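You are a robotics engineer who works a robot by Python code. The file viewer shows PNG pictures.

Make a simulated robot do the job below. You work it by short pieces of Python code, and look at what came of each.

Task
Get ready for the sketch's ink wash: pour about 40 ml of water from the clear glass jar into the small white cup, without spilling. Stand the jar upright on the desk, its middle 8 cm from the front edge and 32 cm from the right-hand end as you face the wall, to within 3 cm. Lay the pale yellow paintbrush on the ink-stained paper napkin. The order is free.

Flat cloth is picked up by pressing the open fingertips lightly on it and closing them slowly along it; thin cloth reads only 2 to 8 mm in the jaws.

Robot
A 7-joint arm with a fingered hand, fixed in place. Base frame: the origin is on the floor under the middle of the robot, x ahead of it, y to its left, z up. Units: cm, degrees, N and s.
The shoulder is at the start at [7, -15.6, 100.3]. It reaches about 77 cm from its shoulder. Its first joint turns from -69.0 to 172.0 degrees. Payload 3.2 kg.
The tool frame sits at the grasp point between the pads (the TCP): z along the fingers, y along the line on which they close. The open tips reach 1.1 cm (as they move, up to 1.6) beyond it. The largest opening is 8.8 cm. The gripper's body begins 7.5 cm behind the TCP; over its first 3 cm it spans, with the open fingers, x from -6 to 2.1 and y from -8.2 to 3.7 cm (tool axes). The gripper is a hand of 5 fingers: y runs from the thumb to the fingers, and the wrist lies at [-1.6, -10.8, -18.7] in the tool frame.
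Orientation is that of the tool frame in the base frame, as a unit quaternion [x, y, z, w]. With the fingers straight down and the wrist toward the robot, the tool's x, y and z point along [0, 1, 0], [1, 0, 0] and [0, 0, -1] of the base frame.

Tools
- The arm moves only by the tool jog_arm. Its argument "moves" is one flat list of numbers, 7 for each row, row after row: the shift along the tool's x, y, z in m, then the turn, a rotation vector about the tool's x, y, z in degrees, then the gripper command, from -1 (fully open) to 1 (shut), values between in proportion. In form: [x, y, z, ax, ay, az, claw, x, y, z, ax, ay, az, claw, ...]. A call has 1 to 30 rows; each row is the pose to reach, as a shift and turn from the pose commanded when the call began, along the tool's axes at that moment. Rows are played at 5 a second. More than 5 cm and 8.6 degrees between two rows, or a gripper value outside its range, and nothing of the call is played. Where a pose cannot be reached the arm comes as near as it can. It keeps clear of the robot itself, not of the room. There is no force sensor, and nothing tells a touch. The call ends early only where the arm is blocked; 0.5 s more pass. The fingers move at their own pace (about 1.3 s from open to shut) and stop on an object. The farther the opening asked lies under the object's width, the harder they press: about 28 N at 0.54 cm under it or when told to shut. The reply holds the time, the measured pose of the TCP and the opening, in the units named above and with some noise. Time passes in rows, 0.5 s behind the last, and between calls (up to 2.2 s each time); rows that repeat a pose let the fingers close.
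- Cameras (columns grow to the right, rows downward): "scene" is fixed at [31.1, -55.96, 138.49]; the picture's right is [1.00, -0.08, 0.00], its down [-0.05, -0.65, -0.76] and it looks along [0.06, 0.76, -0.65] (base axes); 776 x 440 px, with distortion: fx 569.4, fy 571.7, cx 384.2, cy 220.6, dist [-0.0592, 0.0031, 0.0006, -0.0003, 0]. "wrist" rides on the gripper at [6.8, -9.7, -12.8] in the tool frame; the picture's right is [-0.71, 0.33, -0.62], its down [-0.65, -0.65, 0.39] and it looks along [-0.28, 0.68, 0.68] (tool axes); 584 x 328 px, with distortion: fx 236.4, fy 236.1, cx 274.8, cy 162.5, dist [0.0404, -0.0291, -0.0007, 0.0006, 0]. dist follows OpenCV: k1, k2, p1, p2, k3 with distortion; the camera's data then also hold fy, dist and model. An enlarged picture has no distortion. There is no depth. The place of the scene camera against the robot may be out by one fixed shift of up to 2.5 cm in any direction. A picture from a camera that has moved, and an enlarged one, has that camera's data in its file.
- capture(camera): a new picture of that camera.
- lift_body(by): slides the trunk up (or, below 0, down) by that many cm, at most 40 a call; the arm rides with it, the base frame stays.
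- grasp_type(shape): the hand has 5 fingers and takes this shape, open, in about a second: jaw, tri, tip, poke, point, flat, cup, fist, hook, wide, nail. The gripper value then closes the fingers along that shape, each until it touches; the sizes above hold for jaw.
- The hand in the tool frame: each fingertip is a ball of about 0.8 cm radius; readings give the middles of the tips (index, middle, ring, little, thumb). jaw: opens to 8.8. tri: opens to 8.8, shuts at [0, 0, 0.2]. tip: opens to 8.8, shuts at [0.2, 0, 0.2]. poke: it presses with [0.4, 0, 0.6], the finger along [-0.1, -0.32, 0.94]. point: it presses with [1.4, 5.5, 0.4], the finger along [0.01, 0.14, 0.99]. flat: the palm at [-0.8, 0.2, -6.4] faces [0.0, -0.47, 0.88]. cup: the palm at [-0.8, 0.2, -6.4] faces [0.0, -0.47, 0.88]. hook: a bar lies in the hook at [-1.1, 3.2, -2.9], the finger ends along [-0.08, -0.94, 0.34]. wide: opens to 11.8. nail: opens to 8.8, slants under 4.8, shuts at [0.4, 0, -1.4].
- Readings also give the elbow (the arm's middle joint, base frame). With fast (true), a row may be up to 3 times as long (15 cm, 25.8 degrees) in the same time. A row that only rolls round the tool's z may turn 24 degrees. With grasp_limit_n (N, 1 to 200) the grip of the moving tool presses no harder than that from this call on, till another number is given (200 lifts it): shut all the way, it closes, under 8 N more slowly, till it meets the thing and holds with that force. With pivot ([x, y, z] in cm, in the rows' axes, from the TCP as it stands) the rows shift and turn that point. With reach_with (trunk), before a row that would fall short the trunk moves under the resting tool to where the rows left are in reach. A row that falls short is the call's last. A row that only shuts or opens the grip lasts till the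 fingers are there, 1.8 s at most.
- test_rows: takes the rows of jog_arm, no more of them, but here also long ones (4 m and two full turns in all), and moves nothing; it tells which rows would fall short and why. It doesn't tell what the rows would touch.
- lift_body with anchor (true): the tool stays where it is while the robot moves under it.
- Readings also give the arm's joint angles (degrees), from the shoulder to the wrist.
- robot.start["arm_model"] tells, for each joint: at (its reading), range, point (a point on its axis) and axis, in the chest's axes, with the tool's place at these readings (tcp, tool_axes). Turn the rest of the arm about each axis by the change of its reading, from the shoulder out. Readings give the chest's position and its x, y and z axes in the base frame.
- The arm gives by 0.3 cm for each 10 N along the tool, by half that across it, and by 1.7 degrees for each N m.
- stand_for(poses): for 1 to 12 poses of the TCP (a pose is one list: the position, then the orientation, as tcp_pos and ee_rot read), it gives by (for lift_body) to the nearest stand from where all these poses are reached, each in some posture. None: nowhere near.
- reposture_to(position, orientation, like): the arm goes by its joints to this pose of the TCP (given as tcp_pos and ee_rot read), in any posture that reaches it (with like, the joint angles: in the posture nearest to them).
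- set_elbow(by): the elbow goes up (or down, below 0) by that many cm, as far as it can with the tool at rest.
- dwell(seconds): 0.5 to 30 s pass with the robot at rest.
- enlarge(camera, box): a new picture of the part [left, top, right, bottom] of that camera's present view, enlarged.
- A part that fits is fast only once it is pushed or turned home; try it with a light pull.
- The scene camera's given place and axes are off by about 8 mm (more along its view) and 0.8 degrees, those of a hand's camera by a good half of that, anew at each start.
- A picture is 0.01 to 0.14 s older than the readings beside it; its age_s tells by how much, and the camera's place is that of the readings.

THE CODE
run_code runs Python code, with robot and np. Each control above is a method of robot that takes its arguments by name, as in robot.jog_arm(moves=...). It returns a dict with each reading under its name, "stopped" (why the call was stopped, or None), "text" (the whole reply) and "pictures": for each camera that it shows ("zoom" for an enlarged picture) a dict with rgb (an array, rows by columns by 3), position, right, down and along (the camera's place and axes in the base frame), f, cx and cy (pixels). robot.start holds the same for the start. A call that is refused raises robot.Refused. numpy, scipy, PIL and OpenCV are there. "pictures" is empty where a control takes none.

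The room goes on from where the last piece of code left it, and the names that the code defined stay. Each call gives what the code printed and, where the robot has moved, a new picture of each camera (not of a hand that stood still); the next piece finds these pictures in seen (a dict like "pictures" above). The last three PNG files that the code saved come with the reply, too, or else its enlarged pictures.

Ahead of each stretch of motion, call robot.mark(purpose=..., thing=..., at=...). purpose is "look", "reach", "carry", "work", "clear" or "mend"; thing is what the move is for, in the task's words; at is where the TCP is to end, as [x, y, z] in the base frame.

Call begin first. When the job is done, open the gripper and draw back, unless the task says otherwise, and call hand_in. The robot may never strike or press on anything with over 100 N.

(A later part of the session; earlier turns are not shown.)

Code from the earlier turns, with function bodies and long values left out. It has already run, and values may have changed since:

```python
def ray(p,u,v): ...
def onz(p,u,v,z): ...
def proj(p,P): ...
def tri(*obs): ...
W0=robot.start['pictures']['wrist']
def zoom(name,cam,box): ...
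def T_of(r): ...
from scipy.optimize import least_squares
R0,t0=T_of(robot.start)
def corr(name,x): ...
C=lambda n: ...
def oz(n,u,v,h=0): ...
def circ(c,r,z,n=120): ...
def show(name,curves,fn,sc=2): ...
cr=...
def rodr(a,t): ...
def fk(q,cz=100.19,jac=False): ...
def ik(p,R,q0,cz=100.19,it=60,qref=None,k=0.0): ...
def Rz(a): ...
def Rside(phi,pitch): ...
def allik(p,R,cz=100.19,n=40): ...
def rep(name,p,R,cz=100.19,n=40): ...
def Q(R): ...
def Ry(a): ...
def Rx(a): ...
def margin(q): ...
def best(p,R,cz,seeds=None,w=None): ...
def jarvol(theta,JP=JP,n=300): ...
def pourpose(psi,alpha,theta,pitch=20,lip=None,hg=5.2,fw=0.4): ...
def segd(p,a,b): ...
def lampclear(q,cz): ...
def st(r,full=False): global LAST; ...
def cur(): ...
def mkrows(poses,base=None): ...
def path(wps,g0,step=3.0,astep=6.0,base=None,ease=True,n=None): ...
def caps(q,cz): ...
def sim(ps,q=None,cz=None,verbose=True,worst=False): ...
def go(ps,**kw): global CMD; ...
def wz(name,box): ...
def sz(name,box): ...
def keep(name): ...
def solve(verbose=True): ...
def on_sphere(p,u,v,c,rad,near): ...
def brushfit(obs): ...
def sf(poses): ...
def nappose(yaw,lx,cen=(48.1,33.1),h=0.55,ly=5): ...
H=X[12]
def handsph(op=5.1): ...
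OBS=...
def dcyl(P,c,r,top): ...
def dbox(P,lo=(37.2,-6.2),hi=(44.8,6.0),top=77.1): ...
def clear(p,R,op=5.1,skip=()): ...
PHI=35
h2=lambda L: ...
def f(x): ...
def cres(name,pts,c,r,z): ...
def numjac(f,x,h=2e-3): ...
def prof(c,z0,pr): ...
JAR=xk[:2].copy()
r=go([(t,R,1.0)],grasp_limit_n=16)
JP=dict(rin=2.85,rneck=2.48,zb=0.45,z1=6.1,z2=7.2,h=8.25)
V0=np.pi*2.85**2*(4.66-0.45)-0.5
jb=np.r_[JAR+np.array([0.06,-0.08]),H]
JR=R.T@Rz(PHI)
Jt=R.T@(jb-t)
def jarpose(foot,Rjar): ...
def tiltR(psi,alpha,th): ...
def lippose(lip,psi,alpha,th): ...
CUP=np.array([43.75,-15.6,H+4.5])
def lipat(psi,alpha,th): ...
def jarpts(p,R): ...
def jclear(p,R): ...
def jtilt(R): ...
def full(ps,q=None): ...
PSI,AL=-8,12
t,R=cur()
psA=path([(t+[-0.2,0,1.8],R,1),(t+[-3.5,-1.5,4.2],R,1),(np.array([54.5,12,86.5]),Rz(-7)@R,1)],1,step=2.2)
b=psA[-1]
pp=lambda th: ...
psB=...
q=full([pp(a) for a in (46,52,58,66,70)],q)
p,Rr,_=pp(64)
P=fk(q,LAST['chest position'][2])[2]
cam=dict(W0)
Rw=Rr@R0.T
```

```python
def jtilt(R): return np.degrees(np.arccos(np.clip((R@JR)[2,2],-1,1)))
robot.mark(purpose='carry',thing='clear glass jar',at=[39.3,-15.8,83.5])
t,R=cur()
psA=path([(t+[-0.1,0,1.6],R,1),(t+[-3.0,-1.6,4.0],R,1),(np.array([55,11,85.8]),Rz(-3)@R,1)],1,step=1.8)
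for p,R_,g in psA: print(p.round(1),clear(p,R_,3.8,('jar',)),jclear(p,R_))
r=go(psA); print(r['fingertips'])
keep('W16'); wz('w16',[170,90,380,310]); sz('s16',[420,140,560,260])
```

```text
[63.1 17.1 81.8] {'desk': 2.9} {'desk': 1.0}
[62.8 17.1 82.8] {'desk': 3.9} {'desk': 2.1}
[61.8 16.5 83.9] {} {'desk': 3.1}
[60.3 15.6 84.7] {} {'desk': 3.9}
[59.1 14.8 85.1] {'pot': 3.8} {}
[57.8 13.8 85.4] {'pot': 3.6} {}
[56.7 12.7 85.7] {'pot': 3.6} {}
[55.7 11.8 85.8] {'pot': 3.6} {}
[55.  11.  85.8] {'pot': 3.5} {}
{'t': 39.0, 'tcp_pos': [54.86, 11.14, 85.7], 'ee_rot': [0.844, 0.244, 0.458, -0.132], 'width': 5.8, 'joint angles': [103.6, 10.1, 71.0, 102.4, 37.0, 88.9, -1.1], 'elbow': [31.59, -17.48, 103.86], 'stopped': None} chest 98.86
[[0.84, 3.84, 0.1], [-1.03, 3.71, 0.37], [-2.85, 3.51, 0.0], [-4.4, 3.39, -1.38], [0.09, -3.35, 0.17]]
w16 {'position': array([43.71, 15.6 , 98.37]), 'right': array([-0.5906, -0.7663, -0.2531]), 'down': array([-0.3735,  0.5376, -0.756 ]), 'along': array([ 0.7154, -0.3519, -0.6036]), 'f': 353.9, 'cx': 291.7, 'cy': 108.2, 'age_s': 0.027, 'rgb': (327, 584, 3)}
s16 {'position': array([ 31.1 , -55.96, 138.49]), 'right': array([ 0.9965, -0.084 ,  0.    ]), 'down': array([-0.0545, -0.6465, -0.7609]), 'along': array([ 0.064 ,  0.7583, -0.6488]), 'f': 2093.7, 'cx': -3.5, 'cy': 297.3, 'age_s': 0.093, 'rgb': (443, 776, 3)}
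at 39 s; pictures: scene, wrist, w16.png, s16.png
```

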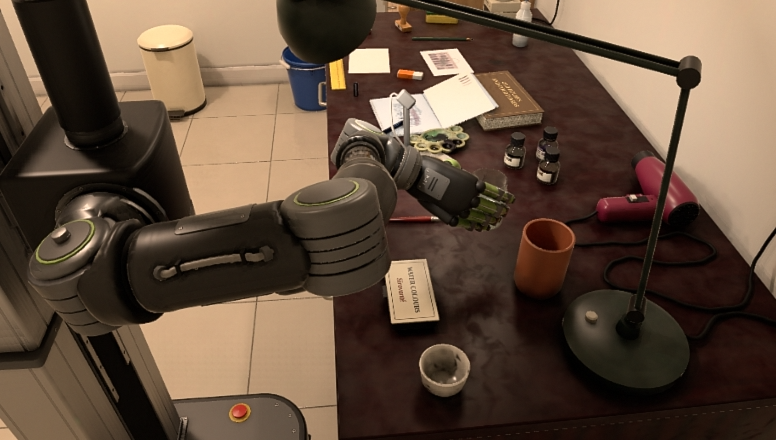

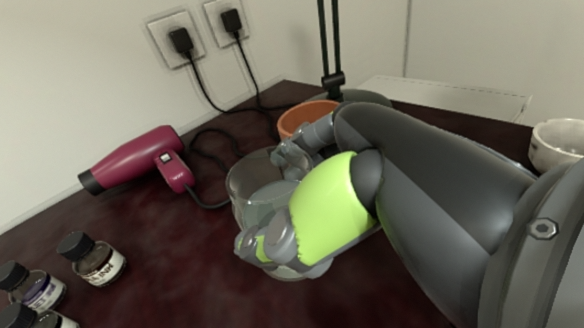

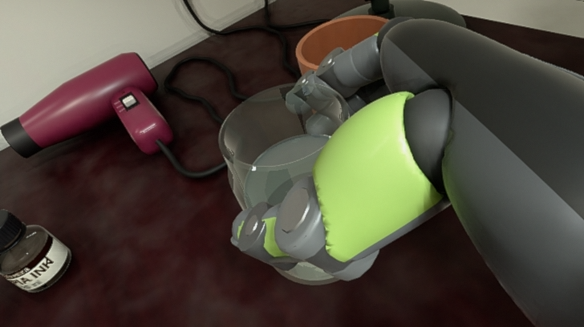

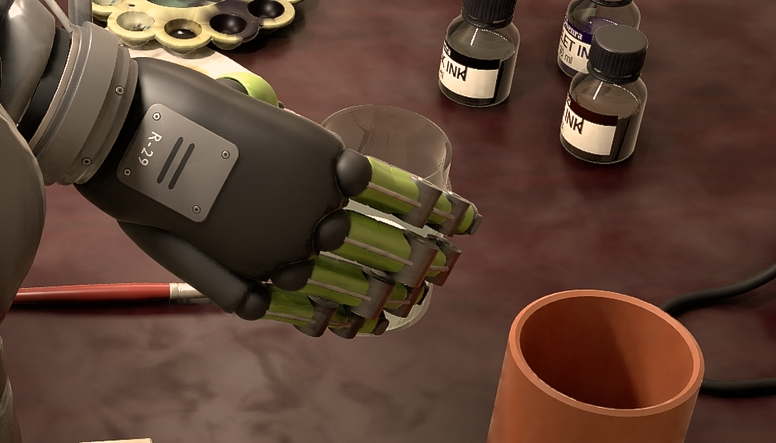

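```python
wz('wcup16',[505,100,584,185]); sz('scup16',[405,335,485,405])
t,R=cur(); foot=t+R@Jt; Rjar=R@JR
show('w16',[circ([0,0],r_,z_)@Rjar.T+foot for r_,z_ in ((2.74,8.25),(2.85,4.66),(3.03,0.3))],'o1.png')
```

```text
wcup16 {'position': array([43.71, 15.6 , 98.37]), 'right': array([-0.5906, -0.7663, -0.2531]), 'down': array([-0.3735,  0.5376, -0.756 ]), 'along': array([ 0.7154, -0.3519, -0.6036]), 'f': 888.4, 'cx': -729.5, 'cy': 239.6, 'age_s': 0.027, 'rgb': (327, 584, 3)}
scup16 {'position': array([ 31.1 , -55.96, 138.49]), 'right': array([ 0.9965, -0.084 ,  0.    ]), 'down': array([-0.0545, -0.6465, -0.7609]), 'along': array([ 0.064 ,  0.7583, -0.6488]), 'f': 3557.5, 'cx': 5.3, 'cy': -713.7, 'age_s': 0.093, 'rgb': (443, 776, 3)}
at 39 s; pictures: wcup16.png, scup16.png, o1.png
```

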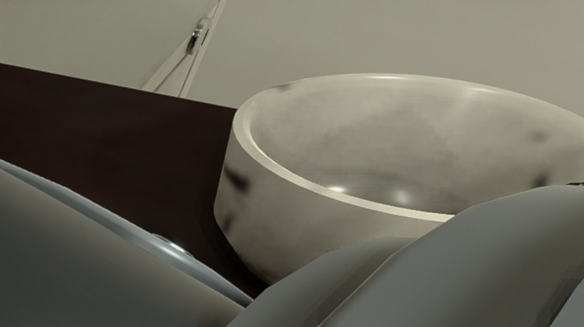

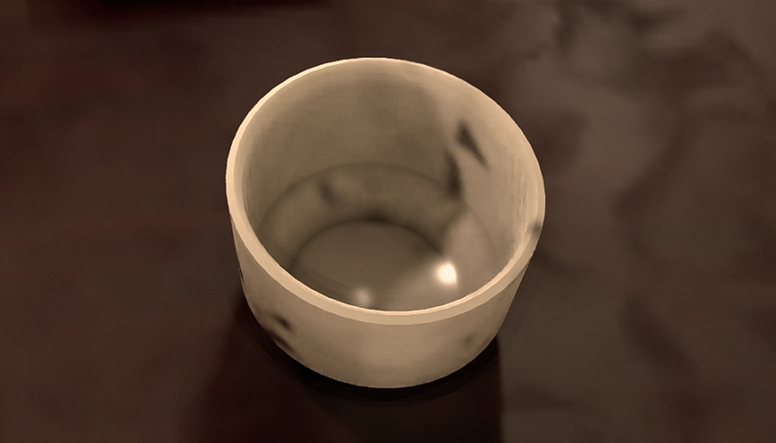

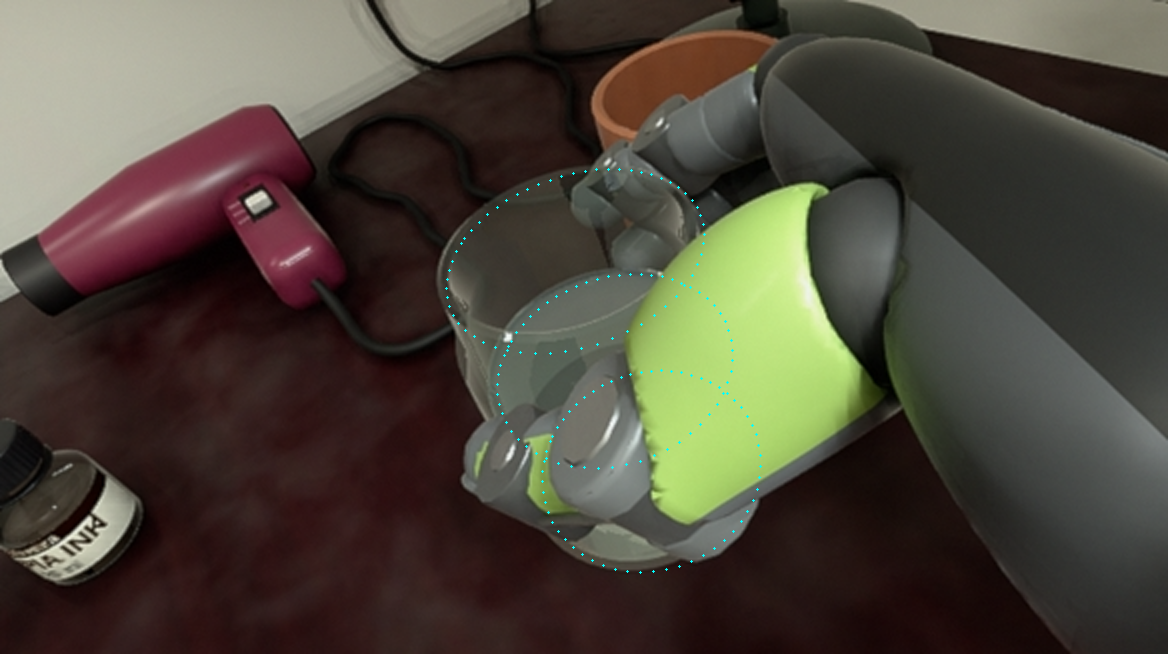

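```python
wc=[(232,122),(245,98),(290,80),(370,72),(450,79),(520,94),(580,115),(250,155),(320,195),(400,216),(445,221)]
def f(x): return np.r_[np.array(cres('scup2',cr,x[:2],x[2],x[3]))/0.03,np.array(cres('wcup16',wc,x[:2]+x[4:6],x[2],x[3]))/0.04,x[4:6]/0.25]
s=least_squares(f,[43.7,-15.6,3.17,79.7,0,0],jac=lambda x:numjac(f,x)); xc=s.x; print(xc.round(2),xc[3]-H,np.abs(s.fun).max())
def fitlevel(name,pts,c,z0=77,r0=2.6):
    g=lambda x:np.array(cres(name,pts,c,x[0],x[1])); s=least_squares(g,[r0,z0],jac=lambda x:numjac(g,x)); return s.x[0].round(2),(s.x[1]-H).round(2),np.abs(s.fun).max().round(3)
print('inner rim',fitlevel('scup2',[(237,185),(300,78),(370,62),(440,77),(535,200),(480,290),(390,311),(320,297),(260,245)],xc[:2],79.5))
print('inner bend',fitlevel('scup2',[(262,220),(300,180),(365,162),(430,175),(460,195)],xc[:2]))
print('floor',fitlevel('scup2',[(292,268),(320,233),(365,220),(410,228),(445,255)],xc[:2],76,2))
print('outer bend',fitlevel('scup2',[(243,285),(262,328),(300,362),(385,388),(450,372),(495,335)],xc[:2]))
CUP=np.array([xc[0]+xc[4]/2,xc[1]+xc[5]/2,xc[3]]); OBS['cup']=(CUP[:2],3.2,CUP[2])
def lipat(psi,alpha,th):
    b=np.radians(psi+alpha); d=np.array([np.cos(b),np.sin(b),0])
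    return CUP-d*np.interp(th,[30,50,66],[2.0,1.1,0.9])+[0,0,np.interp(th,[30,40,52,66],[6.4,4.8,3.4,2.4])]
def planB(PSI,AL,th_end=44):
    pp=lambda th: lippose(lipat(PSI,AL,th),PSI,AL,th)+(1,)
    return path([(np.array([47,2,87.]),jarpose([0,0,0],tiltR(18,AL,10))[1],1),(np.array([40,-9.5,86.5]),jarpose([0,0,0],tiltR(PSI+3,AL,29))[1],1),pp(th_end)],1,step=2.2,astep=4),pp
for PSI,AL in [(0,0),(5,0),(-5,0),(0,8)]:
    psB,pp=planB(PSI,AL); q=np.array(LAST['joint angles']); qs_=[];lc=[]
    for p,R_,g in psB+[pp(a) for a in (48,54,60,66,70)]:
        q,e=ik(p,R_,q,98.86); qs_.append(q); lc.append(lampclear(q,98.86))
    qs_=np.array(qs_); print(PSI,AL,len(psB),'max',qs_.max(0).round(0),'end',q.round(0),'lamp',round(min(lc),1),robot.test_rows(moves=mkrows(psB+[pp(a) for a in (52,60,68)]))['text'].split('\n')[0])
```

```text
[ 43.74 -15.35   3.2   79.29   0.08   0.27] 4.127807529390594 1.4055588593358823
inner rim (np.float64(2.98), np.float64(4.25), np.float64(0.037))
inner bend (np.float64(2.48), np.float64(1.56), np.float64(0.023))
floor (np.float64(1.72), np.float64(0.61), np.float64(0.062))
outer bend (np.float64(2.77), np.float64(1.33), np.float64(0.028))
0 0 18 max [117.  50.  80. 133. 100. 115.   4.] end [117.  40.  65. 108. 100. 115. -33.] lamp 3.9 every row is in reach
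5 0 18 max [117.  54.  80. 136.  96. 115.   3.] end [117.  41.  65. 111.  96. 115. -37.] lamp 4.1 every row is in reach
-5 0 19 max [118.  47.  80. 130. 103. 115.   8.] end [117.  38.  64. 106. 103. 115. -29.] lamp 3.5 every row is in reach
0 8 18 max [121.  47.  78. 132.  97. 115.   4.] end [121.  35.  59. 110.  97. 115. -35.] lamp 4.1 every row is in reach
at 39 s; pictures: scene, wrist
```

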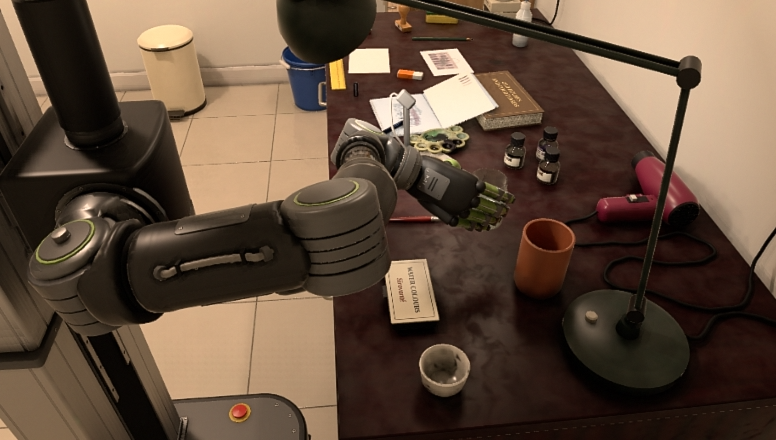

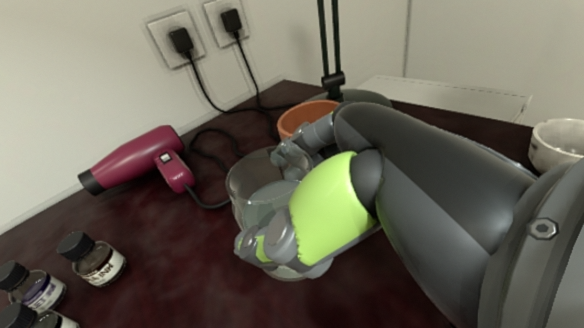

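```python
PSI,AL=2,0
psB,pp=planB(PSI,AL,42)
_=full(psB)
robot.mark(purpose='carry',thing='clear glass jar',at=[round(float(v),1) for v in psB[-1][0]])
tt=robot.test_rows(moves=mkrows(psB))['text']; print(tt)
ok=all(min(list(jclear(p,R_).values())+list(clear(p,R_,3.8,('jar',)).values())+[9])>0.9 for p,R_,g in psB)
if tt.startswith('every') and ok: r=go(psB); print(r['fingertips'])
keep('W17'); wz('w17',[120,90,350,290]); sz('s17',[360,300,500,410])
```

```text
1 [54.1 10.3 85.9] tilt 1 [104.  11.  72. 104.  38.  91.  -1.] e0.0 E [ 31. -18. 104.] lamp 7.3 hand {'pot': 3.5} jar {}
2 [53.1  9.3 86.1] tilt 2 [105.  12.  72. 107.  40.  94.  -1.] e0.0 E [ 31. -18. 104.] lamp 6.8 hand {'pot': 3.6} jar {}
3 [52.   8.2 86.4] tilt 3 [105.  14.  73. 109.  43.  96.  -0.] e0.0 E [ 31. -19. 105.] lamp 6.3 hand {'pot': 3.8} jar {}
4 [50.8  6.8 86.6] tilt 5 [106.  15.  74. 112.  45. 100.   0.] e0.0 E [ 31. -19. 105.] lamp 5.9 hand {} jar {}
5 [49.6  5.4 86.8] tilt 6 [106.  17.  75. 115.  48. 103.   1.] e0.0 E [ 31. -20. 105.] lamp 5.4 hand {} jar {}
6 [48.3  3.8 86.9] tilt 8 [107.  19.  76. 118.  50. 106.   2.] e0.0 E [ 31. -21. 105.] lamp 5.1 hand {} jar {}
7 [47.1  2.1 87. ] tilt 10 [107.  21.  77. 121.  53. 109.   3.] e0.0 E [ 30. -22. 105.] lamp 4.8 hand {} jar {}
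8 [45.7  0.3 87. ] tilt 13 [107.  24.  78. 123.  57. 111.   2.] e0.0 E [ 30. -23. 105.] lamp 4.3 hand {} jar {}
9 [44.3 -1.6 86.9] tilt 16 [107.  27.  79. 126.  61. 114.   2.] e0.0 E [ 29. -24. 105.] lamp 4.0 hand {} jar {'box': 3.9}
10 [42.9 -3.6 86.9] tilt 19 [108.  30.  80. 129.  65. 115.   3.] e0.0 E [ 29. -26. 106.] lamp 3.9 hand {} jar {'box': 3.8}
11 [41.7 -5.5 86.8] tilt 22 [111.  33.  79. 131.  70. 115.   3.] e0.0 E [ 28. -27. 106.] lamp 4.0 hand {} jar {'box': 3.7}
12 [40.8 -7.3 86.7] tilt 25 [113.  36.  78. 133.  74. 115.   2.] e0.0 E [ 27. -28. 107.] lamp 4.3 hand {} jar {'box': 3.6}
13 [40.1 -9.1 86.5] tilt 28 [115.  39.  77. 134.  77. 115.   1.] e0.0 E [ 26. -29. 107.] lamp 4.7 hand {} jar {'cup': 3.4, 'box': 3.9}
14 [ 39.7 -10.7  86.2] tilt 32 [115.  43.  76. 134.  79. 115.  -2.] e0.0 E [ 25. -31. 107.] lamp 5.3 hand {} jar {'cup': 2.9}
15 [ 39.4 -12.2  85.5] tilt 35 [115.  46.  75. 134.  79. 115.  -5.] e0.0 E [ 25. -32. 106.] lamp 6.2 hand {} jar {'cup': 2.7}
16 [ 39.2 -13.4  84.7] tilt 38 [115.  49.  74. 134.  79. 114.  -8.] e0.0 E [ 24. -32. 106.] lamp 7.4 hand {} jar {'cup': 2.1, 'desk': 3.7}
17 [ 39.1 -14.6  83.9] tilt 40 [114.  51.  73. 134.  79. 114. -10.] e0.0 E [ 24. -33. 105.] lamp 8.5 hand {} jar {'cup': 1.9, 'desk': 3.0}
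18 [ 39.1 -15.5  83.2] tilt 42 [114.  52.  72. 133.  79. 114. -12.] e0.0 E [ 23. -34. 105.] lamp 9.4 hand {'cup': 3.8} jar {'cup': 1.3, 'desk': 2.4}
every row is in reach
fingertips at the last pose, as now bent (base frame): [[39.9, -19.2, 83.3], [38.2, -19.2, 82.6], [36.4, -19.1, 82.5], [34.5, -19.0, 83.4], [39.0, -12.1, 83.0]]
{'t': 43.7, 'tcp_pos': [38.78, -15.42, 83.11], 'ee_rot': [0.991, 0.017, 0.134, -0.003], 'width': 5.65, 'joint angles': [138.3, 42.7, 49.3, 133.7, 90.1, 98.0, -10.0], 'elbow': [21.78, -30.82, 112.34], 'stopped': None} chest 98.78
[[0.92, 4.02, 0.17], [-1.02, 3.55, 0.41], [-2.73, 3.47, 0.06], [-4.4, 3.39, -1.38], [-0.03, -3.45, 0.25]]
w17 {'position': array([41.73, -5.65, 97.23]), 'right': array([-0.8347, -0.3618,  0.4151]), 'down': array([-0.5467,  0.6348, -0.5461]), 'along': array([-0.066 , -0.6828, -0.7276]), 'f': 389.2, 'cx': 356.4, 'cy': 118.8, 'age_s': 0.015, 'rgb': (327, 584, 3)}
s17 {'position': array([ 31.1 , -55.96, 138.49]), 'right': array([ 0.9965, -0.084 ,  0.    ]), 'down': array([-0.0545, -0.6465, -0.7609]), 'along': array([ 0.064 ,  0.7583, -0.6488]), 'f': 2268.8, 'cx': 203.5, 'cy': -315.6, 'age_s': 0.061, 'rgb': (443, 776, 3)}
at 44 s; pictures: scene, wrist, w17.png, s17.png
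```

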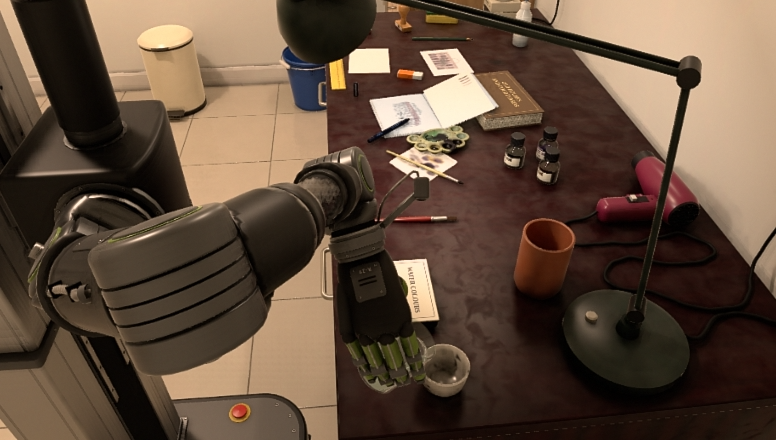

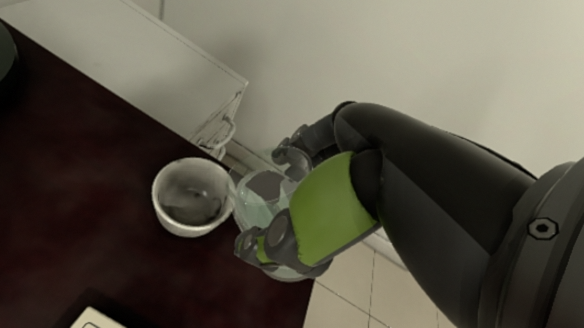

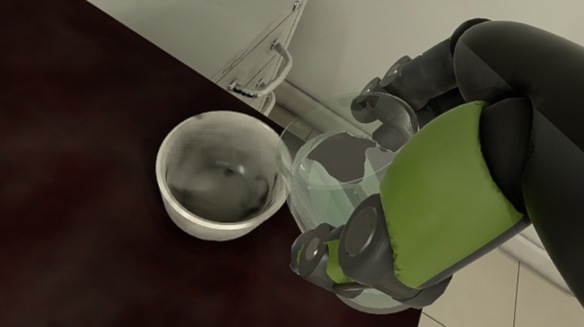

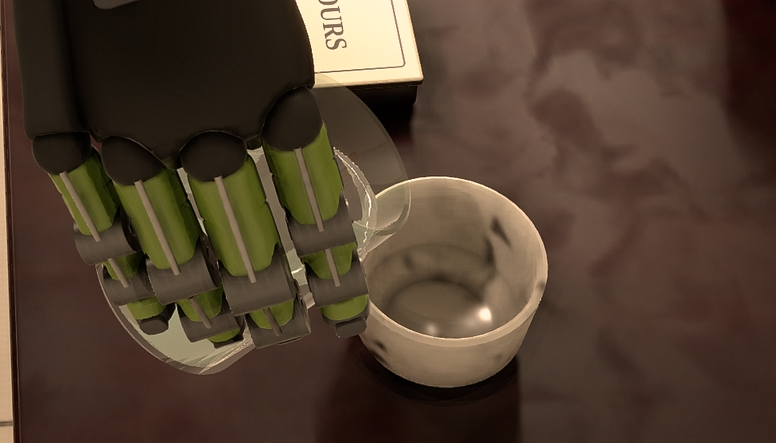

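```python
def jarcurves():
    t,R=cur(); foot=t+R@Jt; Rjar=R@JR
    print('tilt',round(jtilt(R),1),'lip',(foot+Rjar@[2.6,0,8.25]).round(2),'cup',CUP.round(2))
    return [circ([0,0],r_,z_)@Rjar.T+foot for r_,z_ in ((2.74,8.25),(3.03,0.3))]
cv=jarcurves()+[circ(CUP,3.2,CUP[2])]
show('w17',cv,'o1.png'); show('s17',cv,'o2.png')
```

```text
tilt 41.6 lip [ 42.02 -15.22  83.82] cup [ 43.77 -15.22  79.29]
at 44 s; pictures: o1.png, o2.png
```

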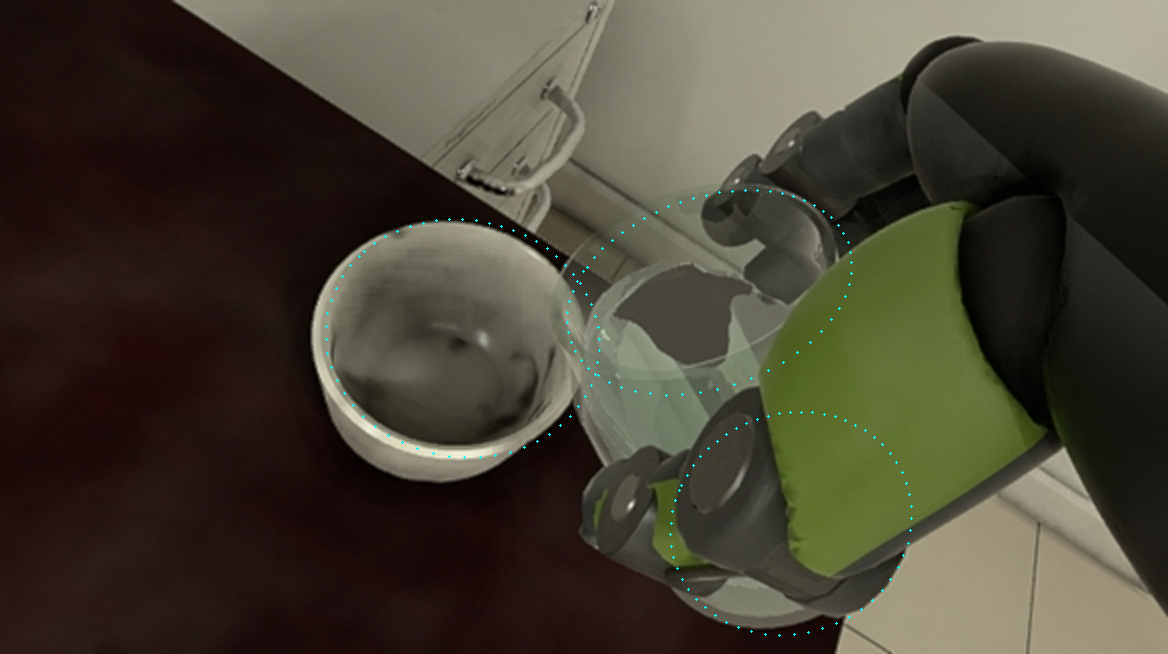

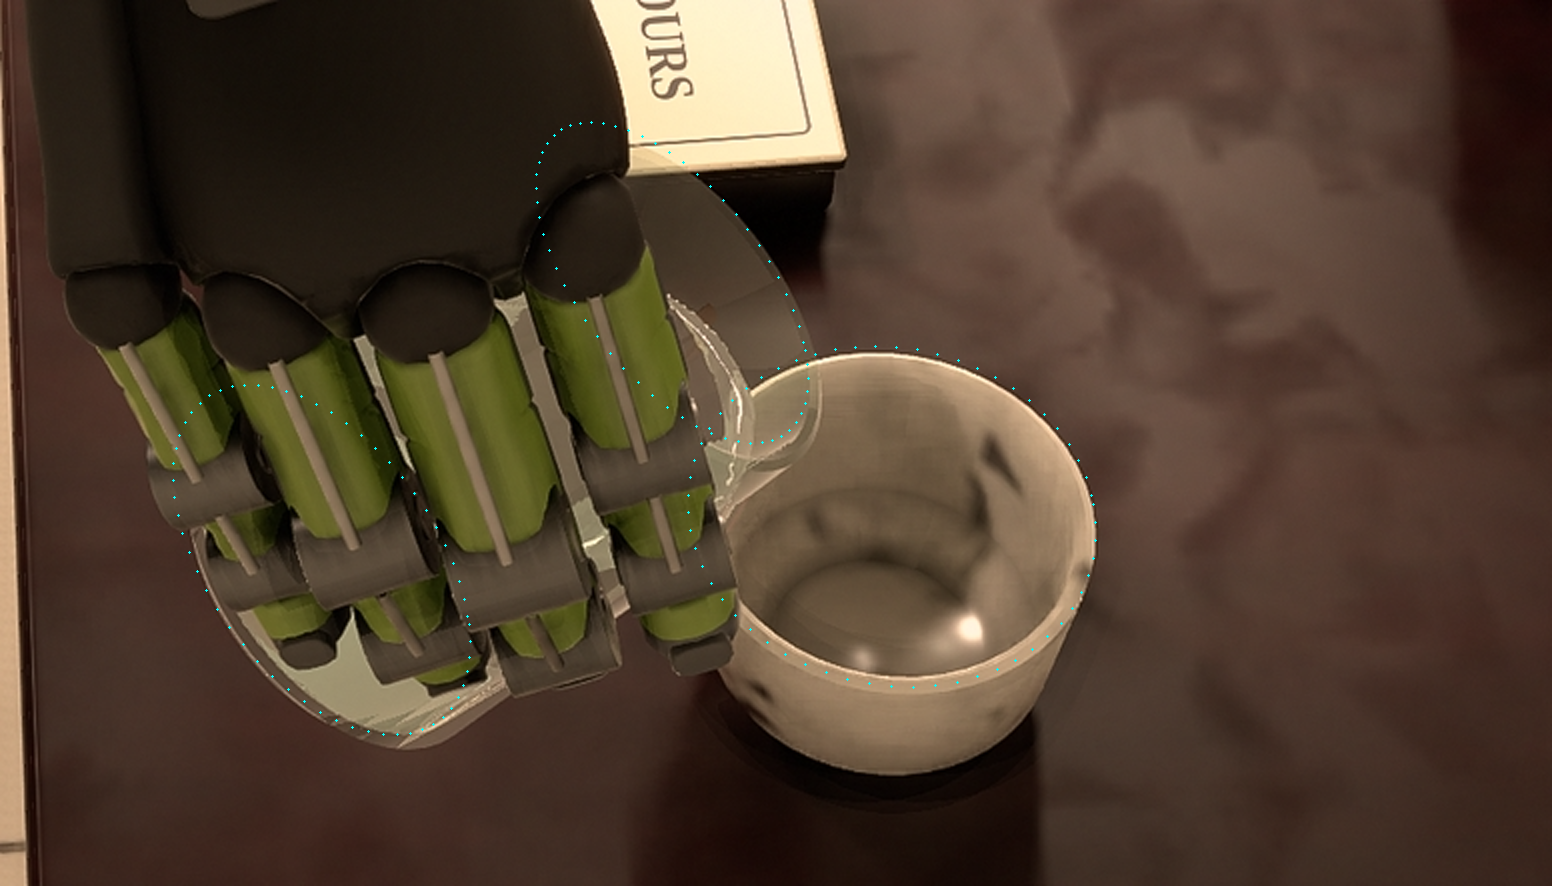

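```python
CUPA=CUP+[0.1,0.2,0]
def lipat(psi,alpha,th):
    b=np.radians(psi+alpha); d=np.array([np.cos(b),np.sin(b),0])
    return CUPA-d*np.interp(th,[30,42,51,66],[2.2,1.8,0.75,0.7])+[0,0,np.interp(th,[30,42,52,66],[6.4,4.55,3.55,2.5])]
pp=lambda th: lippose(lipat(PSI,AL,th),PSI,AL,th)+(1,)
ths=[43,45,47,49,51,52.7,54.2,55.6,57,58.3,59.5,60.6,61.5,62]
ps=[pp(a) for a in ths]
for p,R_,g in ps[::2]: print(p.round(1),clear(p,R_,3.8,('jar',)),jclear(p,R_))
robot.mark(purpose='work',thing='pour water from the jar into the small white cup',at=[round(float(v),1) for v in pp(66)[0]])
tt=robot.test_rows(moves=mkrows(ps))['text']; print(tt)
if tt.startswith('every'): r=go(ps); print(r['fingertips'])
keep('W18'); wz('w18',[130,120,310,270]); sz('s18',[400,330,490,410]); jarcurves();
```

```text
[ 38.9 -15.3  83.1] {'cup': 3.7} {'cup': 1.4, 'desk': 2.3}
[ 39.4 -15.3  82.9] {'cup': 3.4} {'cup': 1.0, 'desk': 2.3}
[ 39.8 -15.3  82.8] {'cup': 3.0} {'cup': 0.7, 'desk': 2.4}
[ 39.8 -15.3  82.7] {'cup': 2.9} {'cup': 0.8, 'desk': 2.4}
[ 39.8 -15.3  82.6] {'cup': 2.8} {'cup': 0.8, 'desk': 2.6}
[ 39.9 -15.3  82.6] {'cup': 2.7} {'cup': 0.9, 'desk': 2.6}
[ 39.9 -15.3  82.6] {'cup': 2.7} {'cup': 0.8, 'desk': 2.7}
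every row is in reach
fingertips at the last pose, as now bent (base frame): [[41.1, -19.3, 82.4], [39.2, -18.9, 82.3], [37.5, -18.9, 82.9], [36.0, -18.8, 84.4], [39.9, -11.8, 82.4]]
{'t': 47.1, 'tcp_pos': [40.05, -15.25, 82.67], 'ee_rot': [0.999, 0.017, -0.047, 0.002], 'width': 5.82, 'joint angles': [134.1, 34.0, 48.5, 114.6, 104.8, 100.7, -31.1], 'elbow': [23.8, -27.53, 112.51], 'stopped': None} chest 98.76
[[0.81, 3.85, 0.09], [-0.99, 3.71, 0.44], [-2.73, 3.47, 0.06], [-4.4, 3.39, -1.38], [0.11, -3.39, 0.26]]
w18 {'position': array([47.61, -5.28, 94.76]), 'right': array([-0.6334, -0.3525,  0.6888]), 'down': array([-0.705 ,  0.6298, -0.326 ]), 'along': array([-0.3189, -0.6921, -0.6475]), 'f': 518.1, 'cx': 410.6, 'cy': 93.0, 'age_s': 0.033, 'rgb': (327, 584, 3)}
s18 {'position': array([ 31.1 , -55.96, 138.49]), 'right': array([ 0.9965, -0.084 ,  0.    ]), 'down': array([-0.0545, -0.6465, -0.7609]), 'along': array([ 0.064 ,  0.7583, -0.6488]), 'f': 3111.9, 'cx': 53.0, 'cy': -596.8, 'age_s': 0.089, 'rgb': (443, 776, 3)}
tilt 62.4 lip [ 43.33 -15.05  82.18] cup [ 43.77 -15.22  79.29]
at 47 s; pictures: scene, wrist, w18.png, s18.png
```

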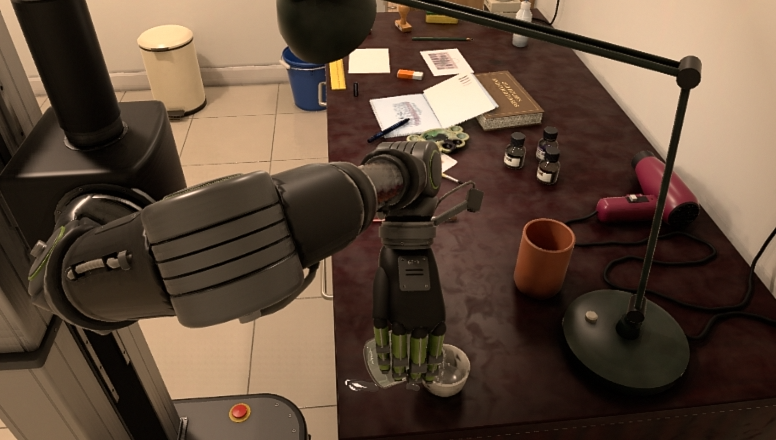

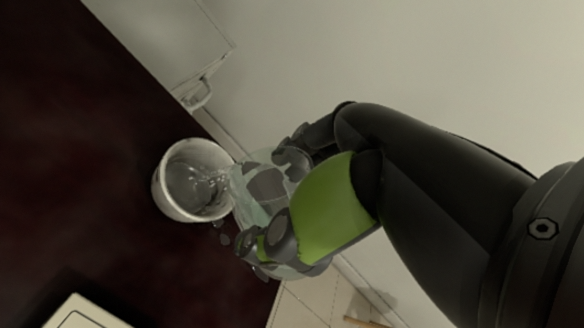

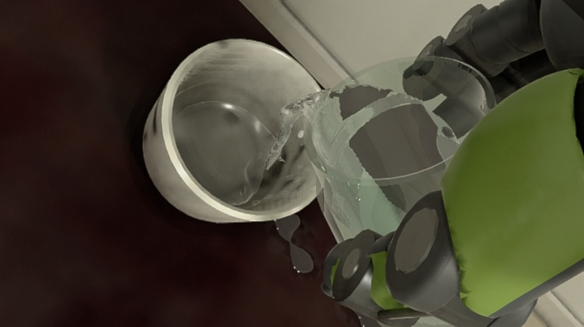

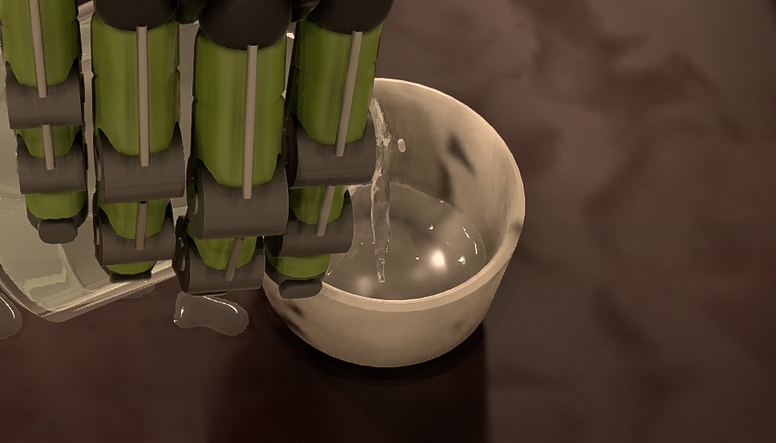

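```python
r=robot.capture(camera='scene'); print(r['t'])
sz('s19',[330,335,450,415]); sz('s19c',[410,335,480,400]); wz('w19',[140,130,300,300])
```

```text
Traceback (most recent call last):
  File "code65", line 1, in <module>
    r=robot.capture(camera='scene'); print(r['t'])
                                           ~^^^^^
KeyError: 't'
at 50 s; pictures: none, as the robot has not moved
```

```python
sz('s19',[330,335,450,415]); sz('s19c',[410,335,480,400]); wz('w19',[140,130,300,300])
```

```text
s19 {'position': array([ 31.1 , -55.96, 138.49]), 'right': array([ 0.9965, -0.084 ,  0.    ]), 'down': array([-0.0545, -0.6465, -0.7609]), 'along': array([ 0.064 ,  0.7583, -0.6488]), 'f': 3118.4, 'cx': 355.7, 'cy': -625.6, 'age_s': 0.083, 'rgb': (443, 776, 3)}
s19c {'position': array([ 31.1 , -55.96, 138.49]), 'right': array([ 0.9965, -0.084 ,  0.    ]), 'down': array([-0.0545, -0.6465, -0.7609]), 'along': array([ 0.064 ,  0.7583, -0.6488]), 'f': 3834.4, 'cx': -24.2, 'cy': -769.2, 'age_s': 0.043, 'rgb': (443, 776, 3)}
w19 {'position': array([47.6 , -5.3 , 94.78]), 'right': array([-0.6343, -0.3524,  0.6881]), 'down': array([-0.7045,  0.63  , -0.3268]), 'along': array([-0.3183, -0.692 , -0.6479]), 'f': 458.0, 'cx': 396.9, 'cy': 62.9, 'age_s': 0.031, 'rgb': (327, 584, 3)}
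at 52 s; pictures: s19.png, s19c.png, w19.png
```

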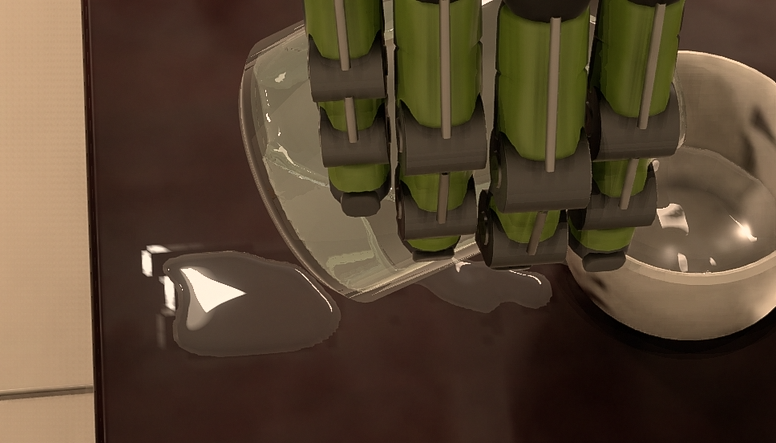

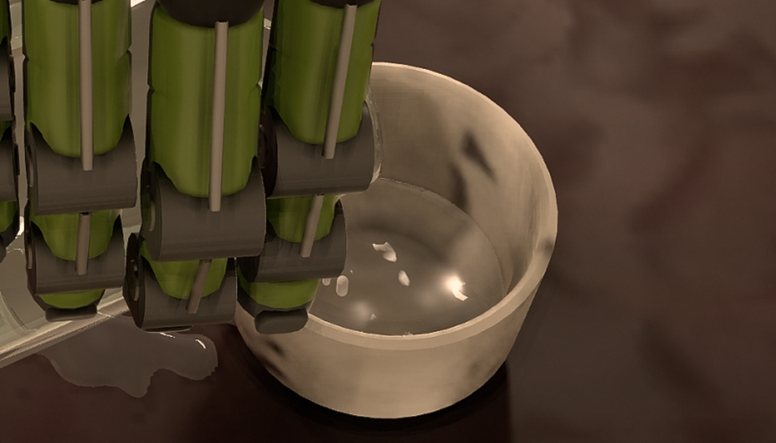

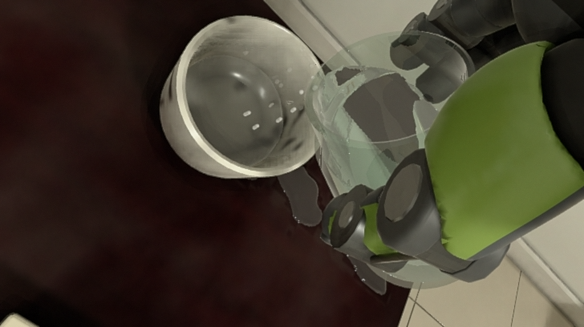

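```python
d=np.array([np.cos(np.radians(PSI)),np.sin(np.radians(PSI)),0])
plan=[(67,0.85,2.45),(70.6,1.0,2.2),(72.7,1.0,2.1),(73.5,0.9,2.05),(73.3,0.7,2.05),(66,0.5,2.75),(58,0.5,3.5),(50,0.8,4.2),(43,1.4,5.0),(38,2.0,5.7),(35,2.4,6.1)]
ps=[lippose(CUPA-d*b+[0,0,h],PSI,AL,th)+(1,) for th,b,h in plan]
cl=[min(list(jclear(p,R_).values())+list(clear(p,R_,3.8,('jar',)).values())+[9]) for p,R_,g in ps]; print(cl)
tt=robot.test_rows(moves=mkrows(ps))['text']; print(tt)
if min(cl)>0.5 and tt.startswith('every'): r=go(ps); print(r['fingertips'])
else: r=go([pp(a) for a in (56,49,43)])
keep('W20'); sz('s20',[330,335,450,415]); sz('s20c',[410,335,480,400]); wz('w20',[130,130,300,300]); jarcurves();
```

```text
[0.8, 0.9, 0.9, 0.9, 0.7, 1.0, 1.0, 1.2, 1.7, 2.2, 2.4]
every row is in reach
fingertips at the last pose, as now bent (base frame): [[39.3, -19.2, 84.5], [37.7, -19.1, 83.5], [35.9, -19.0, 83.1], [33.9, -18.9, 83.9], [38.5, -12.0, 84.1]]
{'t': 57.1, 'tcp_pos': [38.26, -15.38, 84.26], 'ee_rot': [0.982, 0.016, 0.19, -0.007], 'width': 5.85, 'joint angles': [147.4, 40.5, 44.3, 139.3, 90.4, 92.9, -3.9], 'elbow': [19.63, -30.22, 114.62], 'stopped': None} chest 98.88
[[0.81, 3.85, 0.09], [-0.99, 3.71, 0.44], [-2.87, 3.5, 0.1], [-4.4, 3.39, -1.38], [-0.04, -3.49, 0.31]]
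s20 {'position': array([ 31.1 , -55.96, 138.49]), 'right': array([ 0.9965, -0.084 ,  0.    ]), 'down': array([-0.0545, -0.6465, -0.7609]), 'along': array([ 0.064 ,  0.7583, -0.6488]), 'f': 3118.4, 'cx': 355.7, 'cy': -625.6, 'age_s': 0.084, 'rgb': (443, 776, 3)}
s20c {'position': array([ 31.1 , -55.96, 138.49]), 'right': array([ 0.9965, -0.084 ,  0.    ]), 'down': array([-0.0545, -0.6465, -0.7609]), 'along': array([ 0.064 ,  0.7583, -0.6488]), 'f': 3834.4, 'cx': -24.2, 'cy': -769.2, 'age_s': 0.071, 'rgb': (443, 776, 3)}
w20 {'position': array([39.53, -5.66, 98.79]), 'right': array([-0.8758, -0.3643,  0.3166]), 'down': array([-0.4824,  0.6415, -0.5964]), 'along': array([ 0.0142, -0.6751, -0.7376]), 'f': 458.0, 'cx': 406.4, 'cy': 62.9, 'age_s': 0.019, 'rgb': (327, 584, 3)}
tilt 35.1 lip [ 41.4  -15.19  85.33] cup [ 43.77 -15.22  79.29]
at 58 s; pictures: scene, wrist, s20.png, s20c.png, w20.png
```

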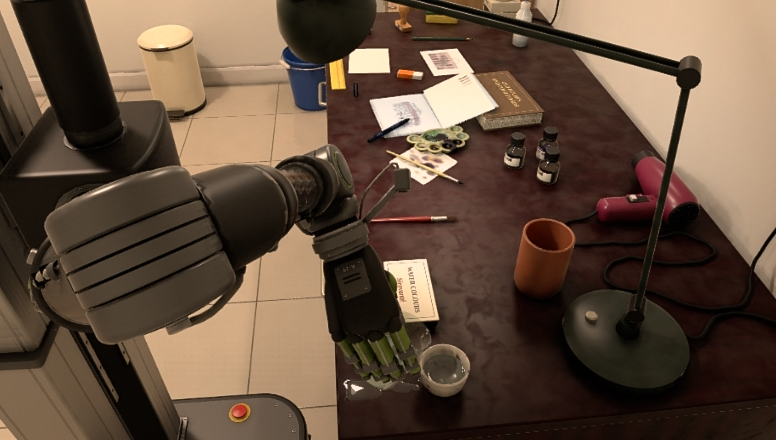

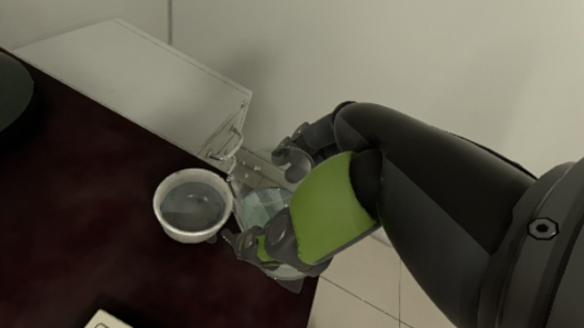

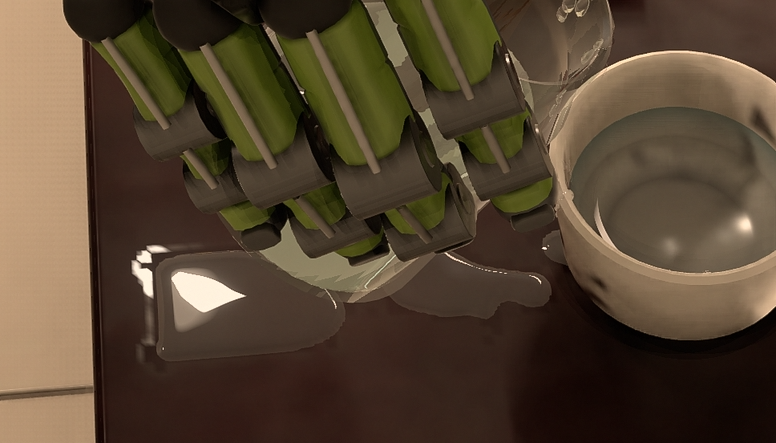

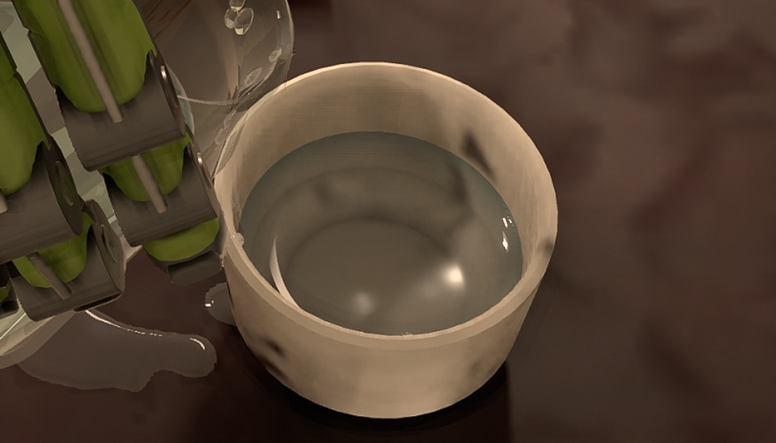

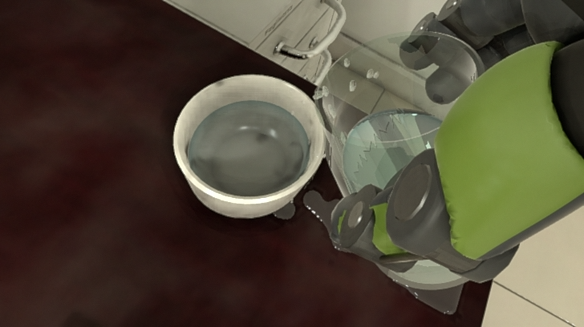

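```python
sz('s21c',[410,335,480,400]); wz('w21',[145,160,245,255]); wz('w21j',[215,130,335,290])
wl=[(241,215),(262,175),(300,146),(360,131),(420,139),(465,162),(500,196),(520,240),(521,275)]
print('water',fitlevel('s20c',wl,xc[:2],78))
print('earlier',fitlevel('s19c',[(385,180),(420,188),(450,203),(475,228),(495,258),(505,288)],xc[:2],77))
def cupvol(z,zf=0.55,rf=1.72,zb=1.56,rb=2.48,zt=4.15,rt=2.97):
    zs=np.linspace(zf,z,200); return np.trapezoid(np.pi*np.interp(zs,[zf,zb,zt],[rf,rb,rt])**2,zs)
print([(z,round(cupvol(z),1)) for z in (1.5,2.4,2.6,2.7,2.8,3.0)])
```

```text
s21c {'position': array([ 31.1 , -55.96, 138.49]), 'right': array([ 0.9965, -0.084 ,  0.    ]), 'down': array([-0.0545, -0.6465, -0.7609]), 'along': array([ 0.064 ,  0.7583, -0.6488]), 'f': 3834.4, 'cx': -24.2, 'cy': -769.2, 'age_s': 0.071, 'rgb': (443, 776, 3)}
w21 {'position': array([39.31, -5.66, 98.6 ]), 'right': array([-0.8797, -0.3634,  0.3068]), 'down': array([-0.4751,  0.6429, -0.6008]), 'along': array([ 0.0211, -0.6743, -0.7381]), 'f': 817.5, 'cx': 565.9, 'cy': 8.6, 'age_s': 0.039, 'rgb': (327, 584, 3)}
w21j {'position': array([39.31, -5.66, 98.6 ]), 'right': array([-0.8797, -0.3634,  0.3068]), 'down': array([-0.4751,  0.6429, -0.6008]), 'along': array([ 0.0211, -0.6743, -0.7381]), 'f': 486.1, 'cx': 291.6, 'cy': 66.7, 'age_s': 0.039, 'rgb': (327, 584, 3)}
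water (np.float64(2.68), np.float64(2.66), np.float64(0.025))
earlier (np.float64(2.48), np.float64(1.42), np.float64(0.028))
[(1.5, np.float64(13.0)), (2.4, np.float64(31.4)), (2.6, np.float64(35.9)), (2.7, np.float64(38.1)), (2.8, np.float64(40.4)), (3.0, np.float64(45.1))]
at 58 s; pictures: s21c.png, w21.png, w21j.png
```

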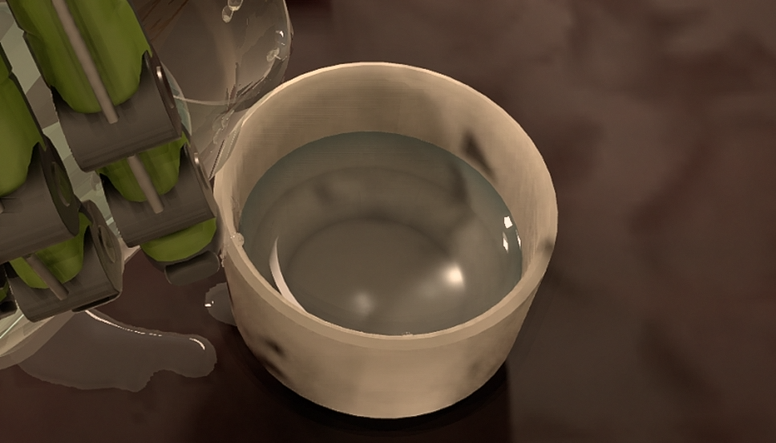

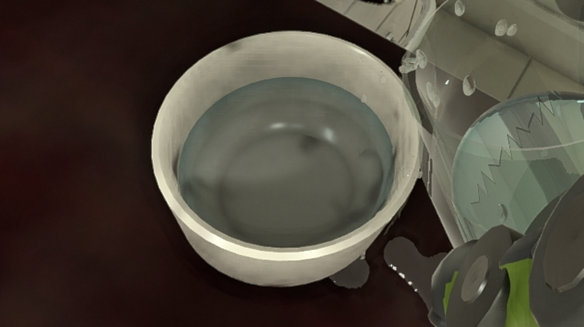

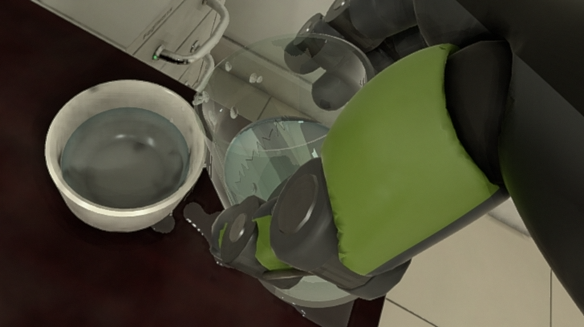

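```python
wr=[(152,140),(165,92),(215,47),(280,31),(340,40),(395,80),(200,228),(240,250),(285,257),(340,247)]
ww=[(178,165),(195,120),(235,89),(285,77),(340,88),(378,118),(392,160)]
wf=[(219,190),(232,155),(270,132),(310,135),(345,160),(352,190),(330,222),(285,235),(240,222)]
g=lambda x:np.array(cres('w21',wr,x[:2],3.2,x[2])); s=least_squares(g,[43.9,-15.3,79.3],jac=lambda x:numjac(g,x)); cw=s.x; print('rim',cw.round(2))
print('water',fitlevel('w21',ww,cw[:2],78),'floor',fitlevel('w21',wf,cw[:2],76,1.8),'rim h',cw[2]-H)
SET=np.array([37.8,11.2,H])
for phi in (8,14,20):
    pS,RS=jarpose(SET,Rz(phi))
    psC=path([(np.array([39.5,-6,86.3]),jarpose([0,0,0],tiltR(4,0,24))[1],1),(np.array([39.3,5,85.3]),jarpose([0,0,0],tiltR(phi*0.8,0,6))[1],1),(pS+[0.1,-0.2,3.2],RS,1),(pS+[0,0,1.2],RS,1)],1,step=2.2,astep=4)
    print(phi,len(psC),clear(pS,RS,3.8,('jar',)),clear(pS,RS,4.7,('jar',)),jclear(pS,RS),robot.test_rows(moves=mkrows(psC+[(pS,RS,1),(pS+[-3,-0.5,7],RS,-1)]))['text'].split('\n')[0])
_=full(psC)
```

```text
rim [ 44.02 -15.25  78.65]
water (np.float64(2.72), np.float64(1.9), np.float64(0.05)) floor (np.float64(1.67), np.float64(0.75), np.float64(0.146)) rim h 3.4846136963142698
8 16 {'box': 0.9, 'desk': 1.8} {'box': 0.4, 'desk': 1.8} {'box': 2.1, 'desk': 0.0} every row is in reach
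14 16 {'box': 0.9, 'desk': 1.8} {'box': 0.4, 'desk': 1.8} {'box': 2.1, 'desk': 0.0} every row is in reach
20 16 {'box': 0.9, 'desk': 1.8} {'box': 0.4, 'desk': 1.8} {'box': 2.1, 'desk': 0.0} every row is in reach
1 [ 38.5 -14.2  84.7] tilt 34 [146.  38.  46. 139.  91.  93.  -2.] e0.0 E [ 20. -29. 115.] lamp 8.3 hand {} jar {'cup': 2.4, 'desk': 3.6}
2 [ 38.8 -12.8  85.1] tilt 32 [146.  35.  49. 137.  92.  93.   1.] e0.0 E [ 21. -28. 116.] lamp 7.3 hand {} jar {'cup': 2.5}
3 [ 39.  -11.1  85.6] tilt 30 [145.  31.  51. 136.  93.  93.   3.] e0.0 E [ 21. -27. 116.] lamp 6.1 hand {} jar {'cup': 3.0}
4 [39.3 -9.3 86. ] tilt 28 [143.  27.  54. 134.  94.  93.   6.] e0.0 E [ 22. -25. 117.] lamp 5.1 hand {} jar {'cup': 3.7, 'box': 3.5}
5 [39.5 -7.3 86.2] tilt 26 [142.  23.  56. 133.  95.  93.  10.] e0.0 E [ 23. -23. 117.] lamp 4.3 hand {} jar {'box': 3.2}
6 [39.5 -5.3 86.3] tilt 23 [141.  18.  59. 131.  94.  93.  14.] e0.0 E [ 23. -21. 117.] lamp 4.0 hand {} jar {'box': 3.2}
7 [39.5 -3.2 86.2] tilt 19 [141.  14.  60. 131.  93.  92.  18.] e0.0 E [ 24. -19. 117.] lamp 4.2 hand {} jar {'box': 3.1}
8 [39.5 -1.1 86. ] tilt 16 [140.  10.  62. 130.  91.  92.  22.] e0.0 E [ 24. -17. 117.] lamp 4.3 hand {} jar {'box': 3.0}
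9 [39.4  1.  85.8] tilt 13 [139.   5.  63. 129.  89.  92.  26.] e0.0 E [ 24. -15. 117.] lamp 4.4 hand {} jar {'box': 2.8}
10 [39.4  3.  85.6] tilt 9 [139.   0.  63. 128.  86.  92.  29.] e0.0 E [ 24. -13. 117.] lamp 4.4 hand {} jar {'box': 2.6}
11 [39.3  5.1 85.3] tilt 6 [138.  -5.  64. 126.  84.  92.  33.] e0.0 E [ 24. -11. 116.] lamp 4.2 hand {} jar {'box': 2.4}
12 [39.1  7.4 85. ] tilt 4 [137.  -9.  65. 122.  84.  93.  34.] e0.0 E [ 24.  -9. 116.] lamp 3.6 hand {} jar {'box': 2.3}
13 [38.8  9.6 84.6] tilt 2 [136. -14.  66. 119.  83.  94.  36.] e0.0 E [ 24.  -7. 115.] lamp 3.1 hand {} jar {'box': 2.1, 'desk': 3.8}
14 [38.6 10.9 84.2] tilt 1 [135. -17.  65. 117.  82.  94.  37.] e0.0 E [ 24.  -6. 114.] lamp 2.9 hand {'box': 3.6} jar {'box': 2.4, 'desk': 3.4}
15 [38.5 11.3 83.3] tilt 0 [134. -19.  65. 116.  81.  94.  39.] e0.0 E [ 24.  -5. 114.] lamp 2.9 hand {'box': 2.8} jar {'box': 2.2, 'desk': 2.6}
16 [38.4 11.3 81.9] tilt 0 [133. -21.  63. 115.  80.  93.  40.] e0.0 E [ 24.  -4. 113.] lamp 2.9 hand {'box': 1.6, 'desk': 3.0} jar {'box': 2.1, 'desk': 1.2}
at 58 s; pictures: scene, wrist
```

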